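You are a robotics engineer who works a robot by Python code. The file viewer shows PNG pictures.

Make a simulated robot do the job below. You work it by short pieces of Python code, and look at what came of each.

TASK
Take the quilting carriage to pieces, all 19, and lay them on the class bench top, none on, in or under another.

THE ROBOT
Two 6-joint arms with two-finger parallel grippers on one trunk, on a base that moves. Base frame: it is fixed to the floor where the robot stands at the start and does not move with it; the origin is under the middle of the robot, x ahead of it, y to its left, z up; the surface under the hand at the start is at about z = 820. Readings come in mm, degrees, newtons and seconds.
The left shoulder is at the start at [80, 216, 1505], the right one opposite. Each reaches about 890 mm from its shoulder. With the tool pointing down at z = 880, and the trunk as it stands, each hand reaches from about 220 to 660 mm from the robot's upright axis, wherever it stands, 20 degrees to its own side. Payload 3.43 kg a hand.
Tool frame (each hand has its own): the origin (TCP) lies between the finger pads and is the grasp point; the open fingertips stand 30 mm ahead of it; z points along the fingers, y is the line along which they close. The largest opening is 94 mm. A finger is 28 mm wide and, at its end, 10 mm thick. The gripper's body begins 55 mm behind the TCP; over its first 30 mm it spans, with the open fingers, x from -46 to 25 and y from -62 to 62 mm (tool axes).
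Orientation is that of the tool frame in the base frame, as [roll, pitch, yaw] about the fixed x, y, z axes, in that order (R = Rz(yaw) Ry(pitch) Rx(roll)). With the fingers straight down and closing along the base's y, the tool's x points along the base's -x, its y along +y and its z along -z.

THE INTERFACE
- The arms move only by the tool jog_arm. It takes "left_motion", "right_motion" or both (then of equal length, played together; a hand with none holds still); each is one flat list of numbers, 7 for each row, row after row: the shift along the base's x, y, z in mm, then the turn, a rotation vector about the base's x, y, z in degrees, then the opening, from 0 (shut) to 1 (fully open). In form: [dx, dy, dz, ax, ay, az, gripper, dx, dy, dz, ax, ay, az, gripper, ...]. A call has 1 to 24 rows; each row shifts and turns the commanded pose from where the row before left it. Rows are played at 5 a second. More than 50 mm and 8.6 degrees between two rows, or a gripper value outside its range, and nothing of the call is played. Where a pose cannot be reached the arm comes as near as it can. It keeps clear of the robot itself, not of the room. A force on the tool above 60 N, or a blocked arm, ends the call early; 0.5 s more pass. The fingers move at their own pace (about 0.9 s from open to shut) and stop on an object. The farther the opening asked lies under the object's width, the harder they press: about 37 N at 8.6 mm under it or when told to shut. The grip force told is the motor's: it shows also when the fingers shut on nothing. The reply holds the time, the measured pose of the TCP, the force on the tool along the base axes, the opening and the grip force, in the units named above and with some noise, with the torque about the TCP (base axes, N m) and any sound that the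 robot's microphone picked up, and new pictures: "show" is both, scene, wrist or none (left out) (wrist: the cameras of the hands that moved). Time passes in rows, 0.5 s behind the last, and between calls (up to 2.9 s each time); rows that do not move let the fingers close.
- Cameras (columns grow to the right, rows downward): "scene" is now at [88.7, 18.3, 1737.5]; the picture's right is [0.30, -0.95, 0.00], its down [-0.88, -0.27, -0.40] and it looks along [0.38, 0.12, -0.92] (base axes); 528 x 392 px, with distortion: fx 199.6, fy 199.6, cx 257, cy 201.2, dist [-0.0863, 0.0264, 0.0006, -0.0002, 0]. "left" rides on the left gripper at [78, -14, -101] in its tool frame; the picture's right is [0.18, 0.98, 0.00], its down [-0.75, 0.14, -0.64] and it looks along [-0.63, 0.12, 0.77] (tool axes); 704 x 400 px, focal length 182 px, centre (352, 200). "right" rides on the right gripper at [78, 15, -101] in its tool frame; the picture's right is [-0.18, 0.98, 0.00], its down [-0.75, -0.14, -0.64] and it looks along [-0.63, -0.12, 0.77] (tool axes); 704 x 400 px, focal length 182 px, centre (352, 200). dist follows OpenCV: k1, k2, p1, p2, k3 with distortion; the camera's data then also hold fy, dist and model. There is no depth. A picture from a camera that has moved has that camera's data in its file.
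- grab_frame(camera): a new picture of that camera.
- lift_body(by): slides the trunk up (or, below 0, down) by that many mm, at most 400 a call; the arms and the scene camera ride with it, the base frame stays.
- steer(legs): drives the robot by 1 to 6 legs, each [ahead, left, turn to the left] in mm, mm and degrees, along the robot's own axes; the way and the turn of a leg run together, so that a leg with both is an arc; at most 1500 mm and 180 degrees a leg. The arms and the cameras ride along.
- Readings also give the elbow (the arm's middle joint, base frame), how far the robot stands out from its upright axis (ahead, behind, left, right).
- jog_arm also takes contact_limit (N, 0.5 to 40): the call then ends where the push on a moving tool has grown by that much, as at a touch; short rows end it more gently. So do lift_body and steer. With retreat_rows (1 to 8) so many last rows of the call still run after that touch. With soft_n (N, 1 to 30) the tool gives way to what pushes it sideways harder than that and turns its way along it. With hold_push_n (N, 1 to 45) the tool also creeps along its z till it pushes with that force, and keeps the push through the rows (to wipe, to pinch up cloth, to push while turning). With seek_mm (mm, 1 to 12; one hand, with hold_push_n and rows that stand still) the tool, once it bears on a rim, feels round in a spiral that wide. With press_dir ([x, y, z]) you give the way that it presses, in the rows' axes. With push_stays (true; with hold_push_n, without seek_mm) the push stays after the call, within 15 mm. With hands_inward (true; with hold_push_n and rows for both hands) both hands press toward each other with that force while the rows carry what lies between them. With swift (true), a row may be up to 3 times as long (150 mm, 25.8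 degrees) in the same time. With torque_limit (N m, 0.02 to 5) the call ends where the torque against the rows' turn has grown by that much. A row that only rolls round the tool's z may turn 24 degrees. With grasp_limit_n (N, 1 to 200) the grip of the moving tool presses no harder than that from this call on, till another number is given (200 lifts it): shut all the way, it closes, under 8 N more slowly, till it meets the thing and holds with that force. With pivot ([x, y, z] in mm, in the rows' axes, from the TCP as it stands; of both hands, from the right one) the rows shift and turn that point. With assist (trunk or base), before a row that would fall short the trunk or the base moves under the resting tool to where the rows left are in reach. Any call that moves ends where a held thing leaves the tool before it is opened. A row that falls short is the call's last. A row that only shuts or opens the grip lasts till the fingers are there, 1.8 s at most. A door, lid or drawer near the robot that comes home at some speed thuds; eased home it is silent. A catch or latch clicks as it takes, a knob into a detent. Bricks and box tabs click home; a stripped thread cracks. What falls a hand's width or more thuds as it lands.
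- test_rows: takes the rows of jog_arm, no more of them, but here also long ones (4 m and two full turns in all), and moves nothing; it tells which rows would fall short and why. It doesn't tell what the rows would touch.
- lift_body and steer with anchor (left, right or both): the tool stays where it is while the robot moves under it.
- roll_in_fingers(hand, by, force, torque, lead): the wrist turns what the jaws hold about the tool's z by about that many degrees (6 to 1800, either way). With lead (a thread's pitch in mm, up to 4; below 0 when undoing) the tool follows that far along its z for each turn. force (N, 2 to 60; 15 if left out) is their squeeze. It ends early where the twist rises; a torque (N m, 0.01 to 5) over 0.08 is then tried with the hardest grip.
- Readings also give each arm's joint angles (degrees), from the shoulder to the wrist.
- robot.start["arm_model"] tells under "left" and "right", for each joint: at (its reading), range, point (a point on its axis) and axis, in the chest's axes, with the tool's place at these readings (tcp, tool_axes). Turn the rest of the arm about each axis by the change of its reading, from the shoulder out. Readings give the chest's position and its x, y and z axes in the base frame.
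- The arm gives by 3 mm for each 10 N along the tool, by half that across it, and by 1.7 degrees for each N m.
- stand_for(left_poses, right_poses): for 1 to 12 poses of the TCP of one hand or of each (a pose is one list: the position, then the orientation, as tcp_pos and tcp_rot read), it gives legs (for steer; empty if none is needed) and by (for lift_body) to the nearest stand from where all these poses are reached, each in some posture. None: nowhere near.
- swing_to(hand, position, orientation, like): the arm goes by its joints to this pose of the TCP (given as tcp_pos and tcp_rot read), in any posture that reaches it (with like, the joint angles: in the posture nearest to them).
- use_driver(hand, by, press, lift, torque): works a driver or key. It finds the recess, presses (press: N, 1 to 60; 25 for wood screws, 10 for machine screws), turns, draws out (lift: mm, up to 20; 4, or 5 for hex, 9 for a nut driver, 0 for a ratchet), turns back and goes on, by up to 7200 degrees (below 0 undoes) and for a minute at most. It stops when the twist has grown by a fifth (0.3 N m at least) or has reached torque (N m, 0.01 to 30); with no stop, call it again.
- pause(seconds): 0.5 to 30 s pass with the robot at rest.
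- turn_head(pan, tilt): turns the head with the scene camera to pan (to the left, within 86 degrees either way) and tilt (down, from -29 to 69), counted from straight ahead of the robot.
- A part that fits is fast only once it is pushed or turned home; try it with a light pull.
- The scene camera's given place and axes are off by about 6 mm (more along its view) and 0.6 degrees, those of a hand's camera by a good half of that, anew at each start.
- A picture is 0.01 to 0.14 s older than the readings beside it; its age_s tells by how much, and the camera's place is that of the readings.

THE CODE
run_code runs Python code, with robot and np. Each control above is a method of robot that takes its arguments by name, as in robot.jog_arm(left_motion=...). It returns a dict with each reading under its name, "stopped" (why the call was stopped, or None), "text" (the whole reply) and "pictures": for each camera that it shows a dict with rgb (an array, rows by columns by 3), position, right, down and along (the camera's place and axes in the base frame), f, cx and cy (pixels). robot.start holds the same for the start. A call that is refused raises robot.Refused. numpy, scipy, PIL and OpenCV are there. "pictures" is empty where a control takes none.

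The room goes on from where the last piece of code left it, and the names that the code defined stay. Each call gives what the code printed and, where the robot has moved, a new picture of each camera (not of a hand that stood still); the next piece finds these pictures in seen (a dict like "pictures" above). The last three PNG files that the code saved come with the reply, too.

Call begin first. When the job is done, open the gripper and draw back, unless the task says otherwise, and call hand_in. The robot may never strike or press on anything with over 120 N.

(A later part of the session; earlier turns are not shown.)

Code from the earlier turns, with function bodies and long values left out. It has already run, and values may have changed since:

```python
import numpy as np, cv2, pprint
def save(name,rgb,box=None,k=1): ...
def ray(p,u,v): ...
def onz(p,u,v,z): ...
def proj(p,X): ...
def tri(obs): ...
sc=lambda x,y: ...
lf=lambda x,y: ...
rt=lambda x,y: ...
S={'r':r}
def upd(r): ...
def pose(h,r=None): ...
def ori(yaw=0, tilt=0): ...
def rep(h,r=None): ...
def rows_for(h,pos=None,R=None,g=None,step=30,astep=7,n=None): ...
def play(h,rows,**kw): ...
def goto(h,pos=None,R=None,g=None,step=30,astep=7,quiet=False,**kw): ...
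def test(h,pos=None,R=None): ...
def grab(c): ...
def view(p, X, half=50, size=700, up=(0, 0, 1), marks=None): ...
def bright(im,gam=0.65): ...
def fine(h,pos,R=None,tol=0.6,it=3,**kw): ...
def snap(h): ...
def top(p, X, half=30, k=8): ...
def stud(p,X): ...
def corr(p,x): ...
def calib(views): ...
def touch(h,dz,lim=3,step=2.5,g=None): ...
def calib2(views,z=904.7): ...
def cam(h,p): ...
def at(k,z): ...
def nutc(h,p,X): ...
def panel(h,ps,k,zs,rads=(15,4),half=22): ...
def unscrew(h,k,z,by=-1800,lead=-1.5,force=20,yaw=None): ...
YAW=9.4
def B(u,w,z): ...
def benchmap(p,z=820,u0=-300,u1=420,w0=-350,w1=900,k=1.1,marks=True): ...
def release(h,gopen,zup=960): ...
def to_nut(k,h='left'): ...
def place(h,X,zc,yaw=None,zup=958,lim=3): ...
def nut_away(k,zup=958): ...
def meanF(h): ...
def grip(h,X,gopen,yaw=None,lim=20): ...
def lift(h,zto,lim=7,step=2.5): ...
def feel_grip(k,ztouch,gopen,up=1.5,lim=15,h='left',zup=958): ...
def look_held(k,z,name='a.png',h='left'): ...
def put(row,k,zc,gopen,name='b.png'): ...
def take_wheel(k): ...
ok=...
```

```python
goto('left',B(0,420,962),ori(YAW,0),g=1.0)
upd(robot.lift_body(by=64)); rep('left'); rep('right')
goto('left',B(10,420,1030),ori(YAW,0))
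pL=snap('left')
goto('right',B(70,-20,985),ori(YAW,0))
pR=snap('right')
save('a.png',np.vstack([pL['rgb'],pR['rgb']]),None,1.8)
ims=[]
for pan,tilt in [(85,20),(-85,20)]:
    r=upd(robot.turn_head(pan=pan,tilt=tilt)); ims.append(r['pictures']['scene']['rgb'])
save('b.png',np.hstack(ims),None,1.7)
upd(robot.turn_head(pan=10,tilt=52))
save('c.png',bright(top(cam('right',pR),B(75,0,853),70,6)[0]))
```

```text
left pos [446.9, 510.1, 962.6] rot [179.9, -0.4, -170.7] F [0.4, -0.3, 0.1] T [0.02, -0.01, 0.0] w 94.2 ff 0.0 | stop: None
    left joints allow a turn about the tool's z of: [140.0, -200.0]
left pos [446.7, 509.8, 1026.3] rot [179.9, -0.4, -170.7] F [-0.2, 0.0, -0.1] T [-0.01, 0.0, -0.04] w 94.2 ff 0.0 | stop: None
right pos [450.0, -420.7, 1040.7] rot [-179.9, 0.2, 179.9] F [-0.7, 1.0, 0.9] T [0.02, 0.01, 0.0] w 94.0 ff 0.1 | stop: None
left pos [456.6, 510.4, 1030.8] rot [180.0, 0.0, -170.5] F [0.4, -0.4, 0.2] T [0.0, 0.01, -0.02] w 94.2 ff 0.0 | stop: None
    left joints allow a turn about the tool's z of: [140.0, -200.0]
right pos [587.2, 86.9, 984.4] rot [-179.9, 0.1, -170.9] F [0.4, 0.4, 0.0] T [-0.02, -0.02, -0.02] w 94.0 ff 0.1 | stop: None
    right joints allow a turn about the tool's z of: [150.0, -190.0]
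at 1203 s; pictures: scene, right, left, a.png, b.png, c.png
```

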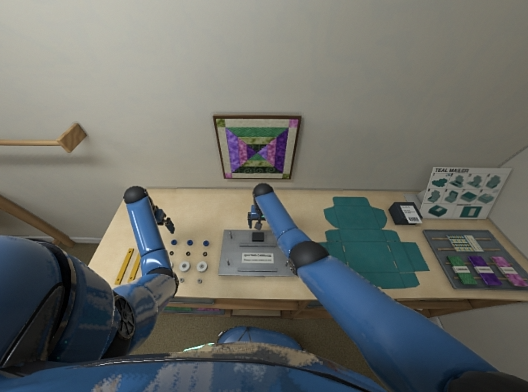

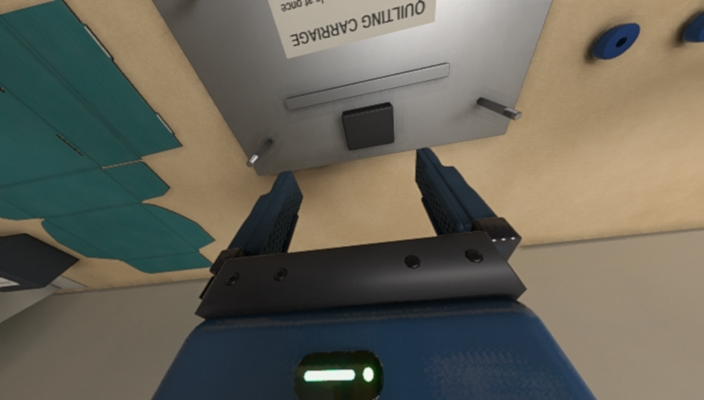

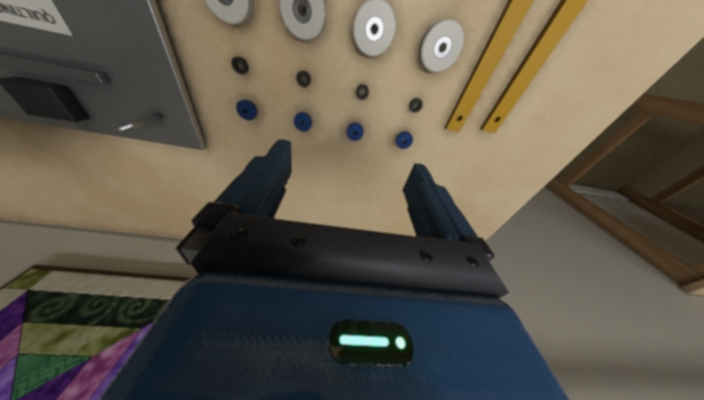

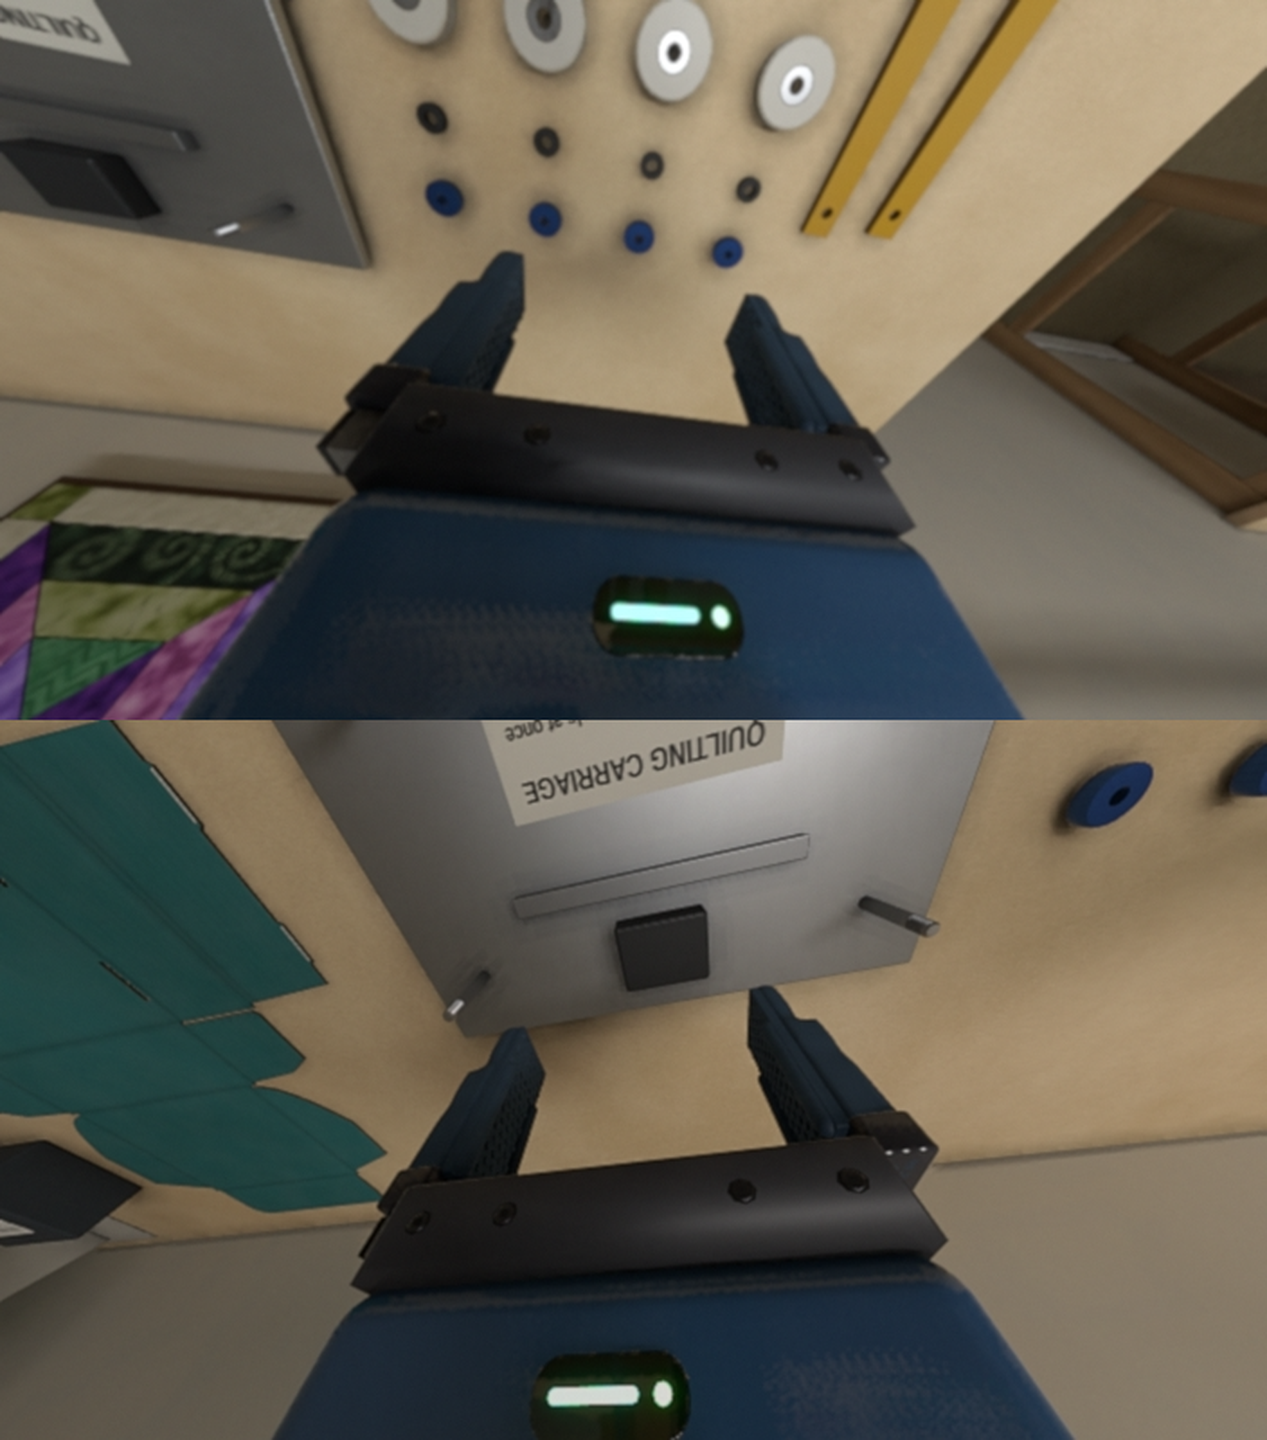

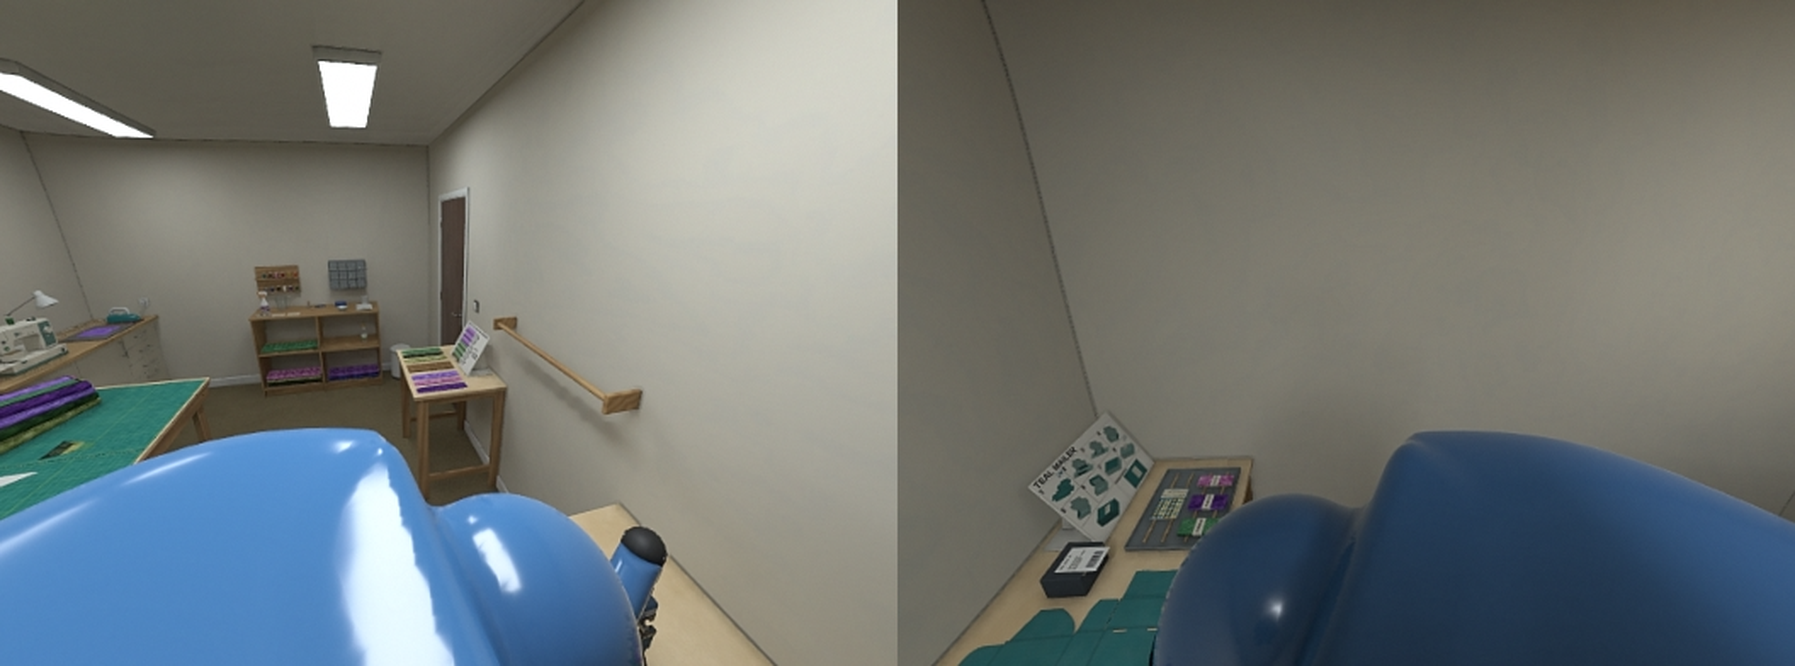

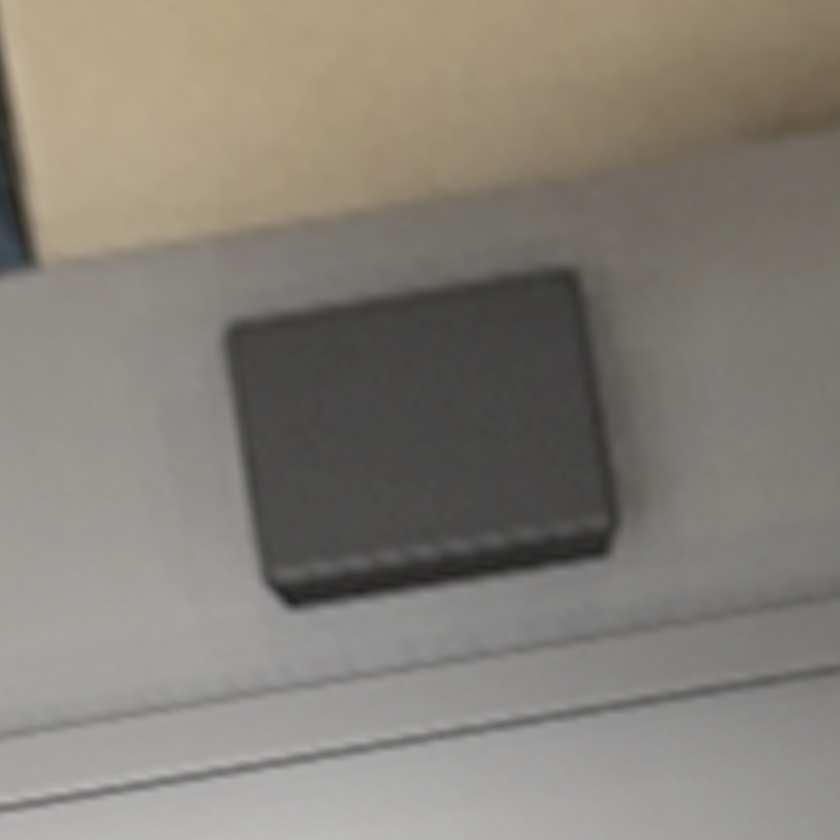

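```python
goto('right',[480,-250,1040],ori(0,0))
c0=B(75,0,853); blk=c0+np.array([(420-423)/6,(420-422)/6,0])
test('left',np.r_[blk[:2],870],ori(YAW,0))
goto('left',np.r_[blk[:2],1000],ori(YAW,0),g=0.85)
fine('left',np.r_[blk[:2],905],ori(YAW,0))
if grip('left',np.r_[blk[:2],873],0.85,lim=8):
    z0=pose('left')[0][2]
    r=play('left',[[0,0,0.5,0,0,0,0.0]]*10,contact_limit=4); rep('left')
    print('rose',pose('left')[0][2]-z0,meanF('left'))
    p=grab('left');save('a.png',p['rgb'],(200,60,500,260),3)
```

```text
right pos [480.2, -249.7, 1040.0] rot [-179.8, -0.3, -180.0] F [0.1, 0.5, 0.7] T [-0.02, -0.02, 0.01] w 94.0 ff 0.0 | stop: None
    right joints allow a turn about the tool's z of: [170.0, -160.0]
every row is in reach
left pos [587.3, 105.0, 999.6] rot [-179.9, -0.2, -170.4] F [-0.8, 0.3, 0.1] T [0.02, 0.05, -0.01] w 80.3 ff 0.1 | stop: None
    left joints allow a turn about the tool's z of: [190.0, -150.0]
left pos [589.0, 106.7, 874.2] rot [179.9, 0.1, -170.8] F [0.4, 0.8, 0.1] T [0.02, 0.0, -0.01] w 80.3 ff 0.1 | stop: None
    left joints allow a turn about the tool's z of: [190.0, -150.0]
F [-0.8  0.7 -0.5] w 60.1 ff 8.9
left pos [587.9, 107.1, 873.8] rot [-179.9, -0.2, -170.6] F [-2.1, 4.0, 0.1] T [0.1, -0.02, -0.04] w 60.1 ff 9.1 | stop: stopped in row 7 (left hand): the force on the tool changed by as much as was asked; the commanded pose now lies on the row's line, as far along as the tool got
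    left joints allow a turn about the tool's z of: [190.0, -150.0] / stopped in row 7 (left hand): the force on the tool changed by as much as was asked; the commanded pose now lies on the row's line, as far along as the tool got
rose 0.09999999999990905 [-1.5  3.2 -0.1]
at 1221 s; pictures: scene, right, left, a.png
```

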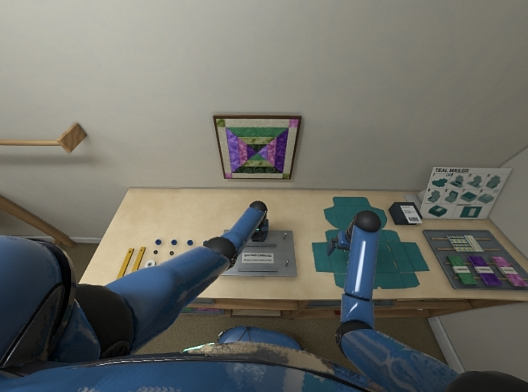

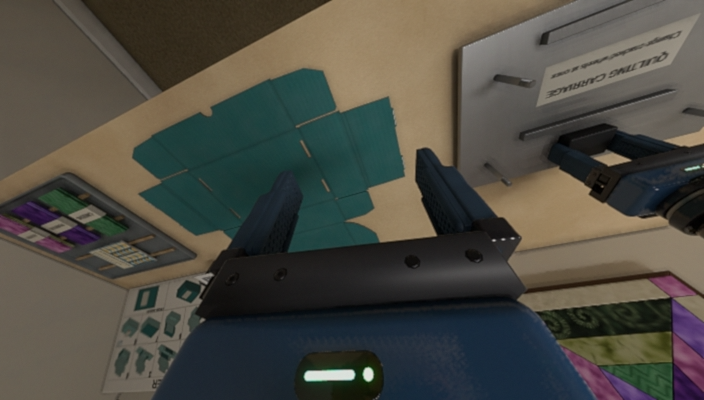

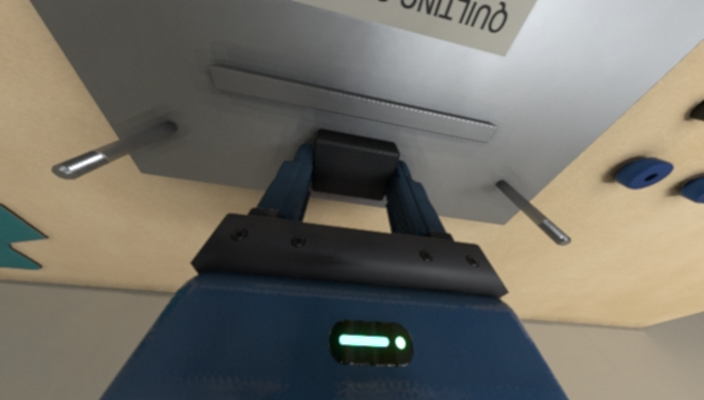

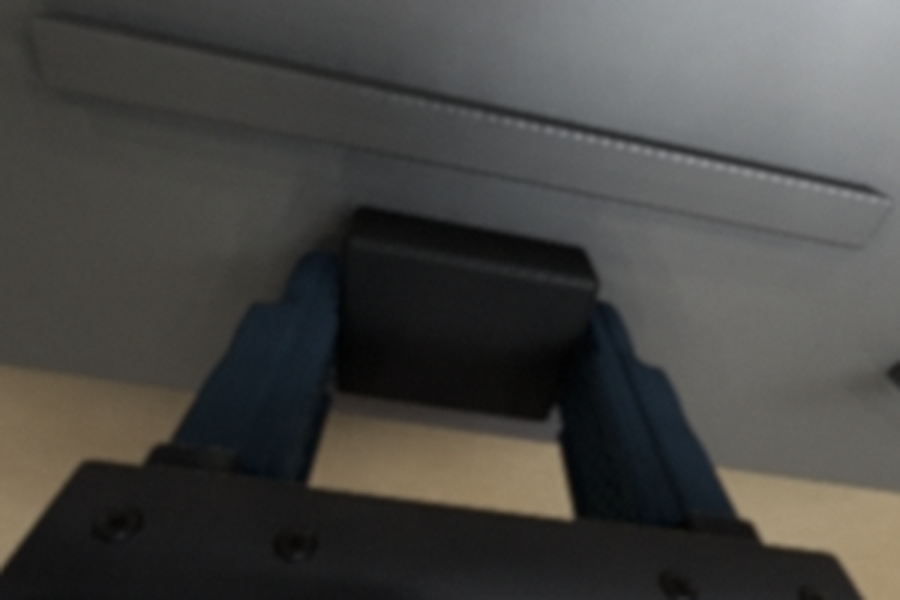

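```python
play('left',[[0]*6+[0.9]]*5,grasp_limit_n=200); rep('left')
p0=pose('left')[0]
goto('left',[p0[0],p0[1],1000],None,step=15)
goto('left',B(-70,420,1030),ori(YAW,0),g=1.0)
pL=snap('left')
save('a.png',benchmap(cam('left',pL),z=830,u0=-240,u1=140,w0=100,w1=760,k=2,marks=False))
goto('left',B(-110,760,1050),ori(YAW,0))
goto('right',[430,-260,1050],ori(0,0),g=1.0)
ps=grab('scene')
save('b.png',benchmap(ps,z=825,marks=False,w0=-700,k=0.9))
```

```text
left pos [589.1, 106.2, 873.7] rot [-179.9, -0.2, -170.6] F [0.0, 0.6, -0.3] T [-0.01, 0.02, -0.01] w 85.1 ff 0.1 | stop: None
    left joints allow a turn about the tool's z of: [190.0, -150.0]
left pos [588.7, 105.5, 999.1] rot [-179.9, -0.2, -170.6] F [0.4, -0.4, 1.5] T [-0.01, 0.0, -0.04] w 85.1 ff 0.0 | stop: None
    left joints allow a turn about the tool's z of: [190.0, -150.0]
left pos [376.6, 497.1, 1031.3] rot [-179.9, -0.2, -170.6] F [-0.3, 0.2, 0.5] T [0.01, 0.0, 0.02] w 93.8 ff 0.0 | stop: None
    left joints allow a turn about the tool's z of: [130.0, -200.0]
left pos [284.8, 821.3, 1052.4] rot [-179.8, 0.3, -170.7] F [0.0, 0.2, 0.4] T [0.02, 0.01, -0.01] w 93.8 ff 0.2 | stop: None
    left hand out of reach, approached as far as the arm can: row 12 (row 12: the arm is stretched; short by 7.0 mm and 0.0 degrees) / left joints allow a turn about the tool's z of: [110.0, -230.0]
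right pos [454.0, -255.4, 1044.3] rot [-179.8, 0.2, -179.7] F [-0.1, 0.1, -0.6] T [0.01, -0.02, -0.03] w 94.0 ff 0.1 | stop: None
    right hand out of reach, approached as far as the arm can: row 2 (row 2: joint 5 at its end (1 is at the shoulder); short by 24.0 mm and 0.0 degrees) / right joints allow a turn about the tool's z of: [170.0, -160.0]
at 1233 s; pictures: scene, right, left, a.png, b.png
```

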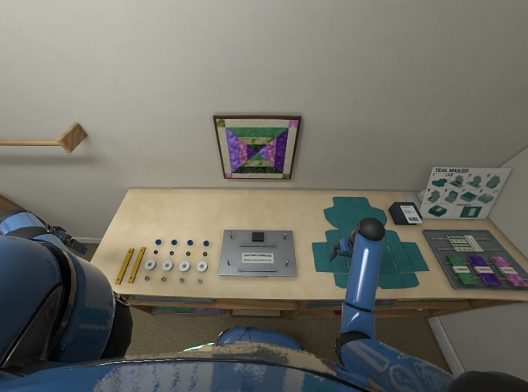

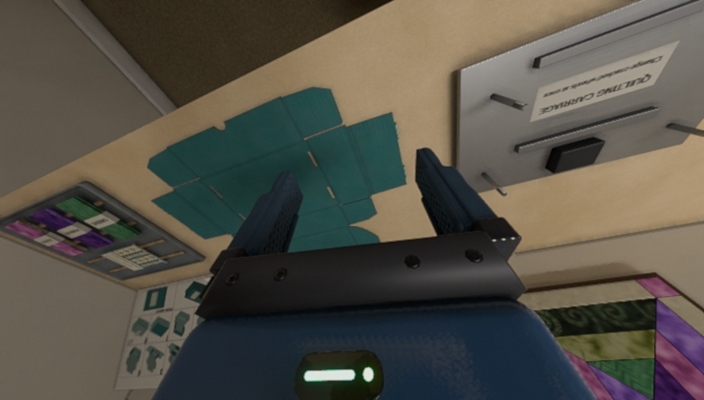

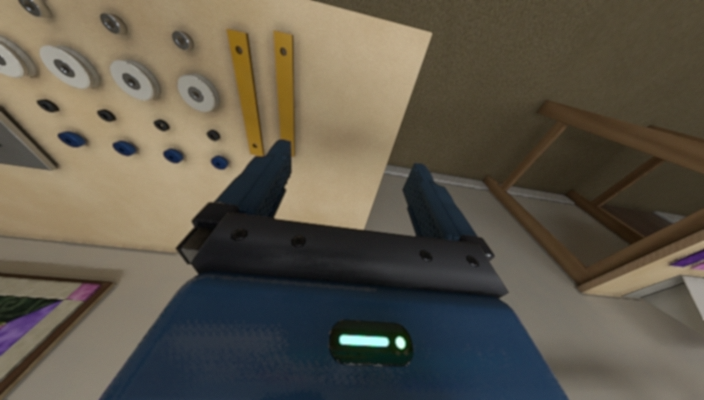

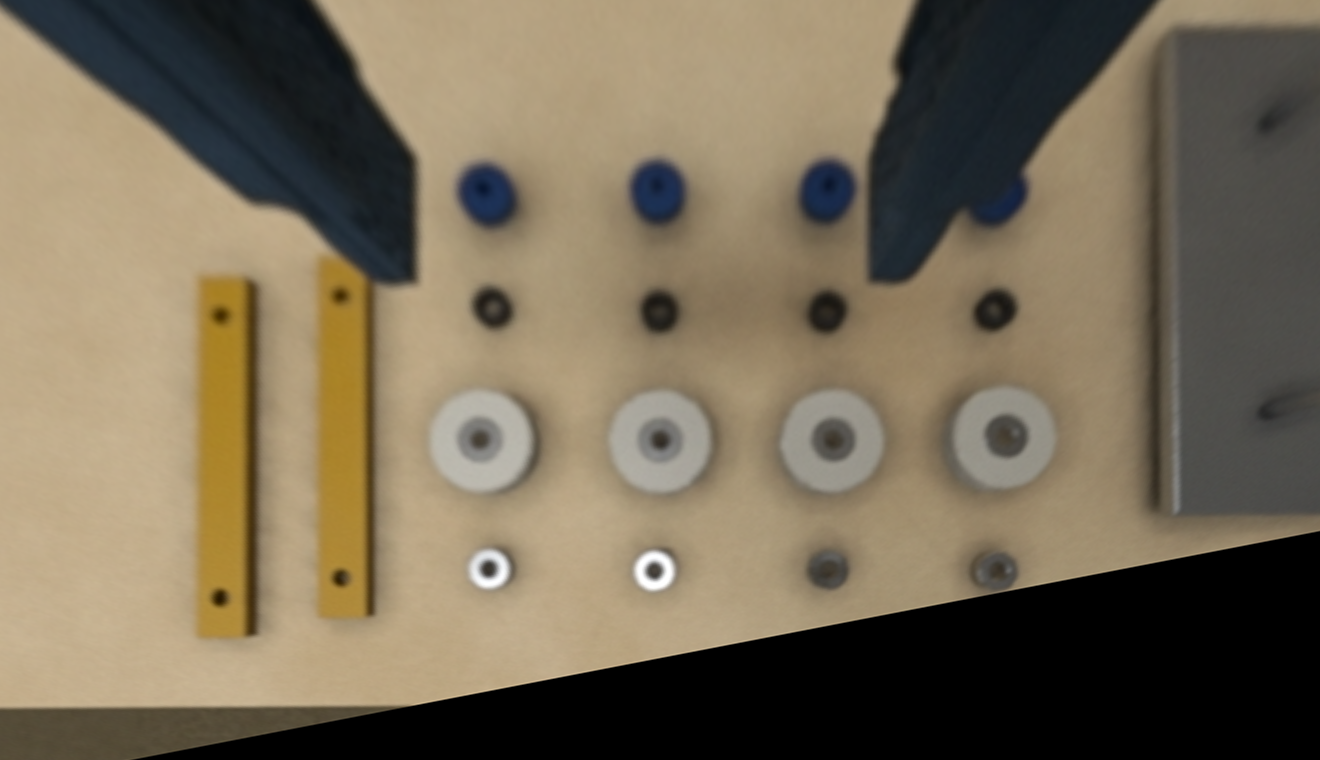

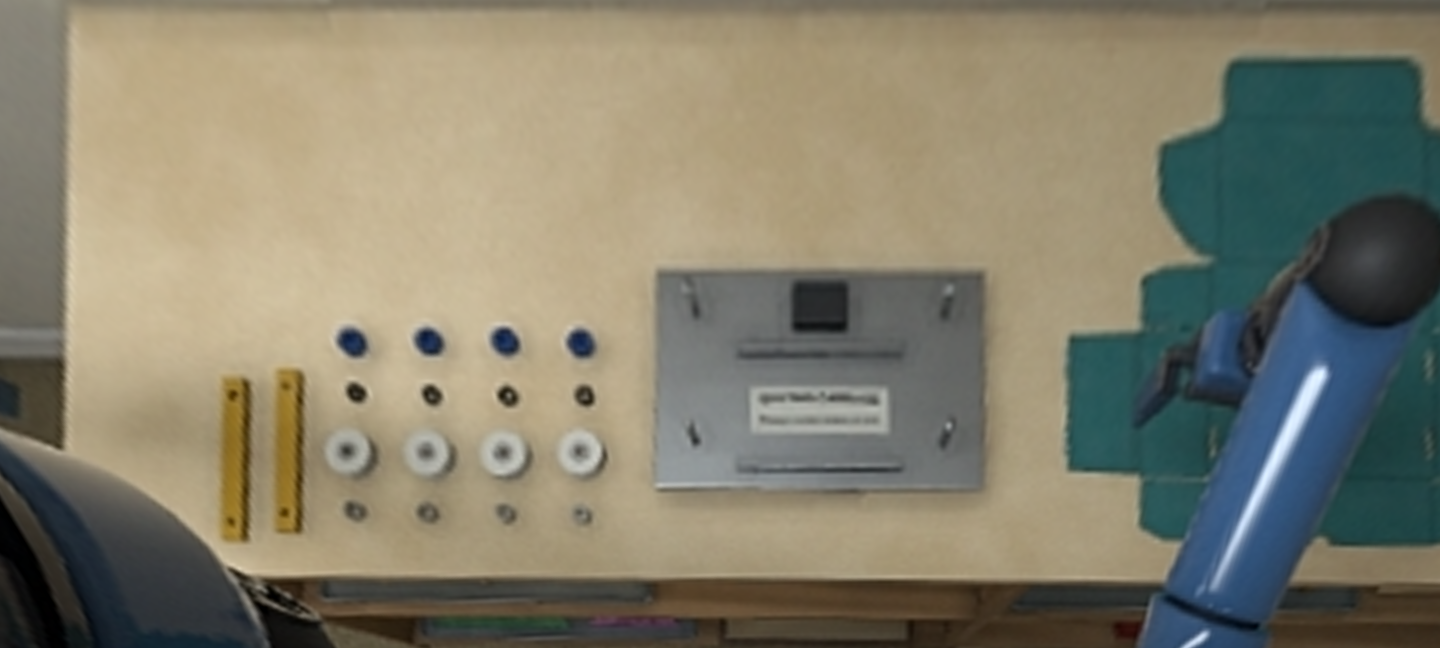

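Request:
hand_in()

```text
Handed in.
```

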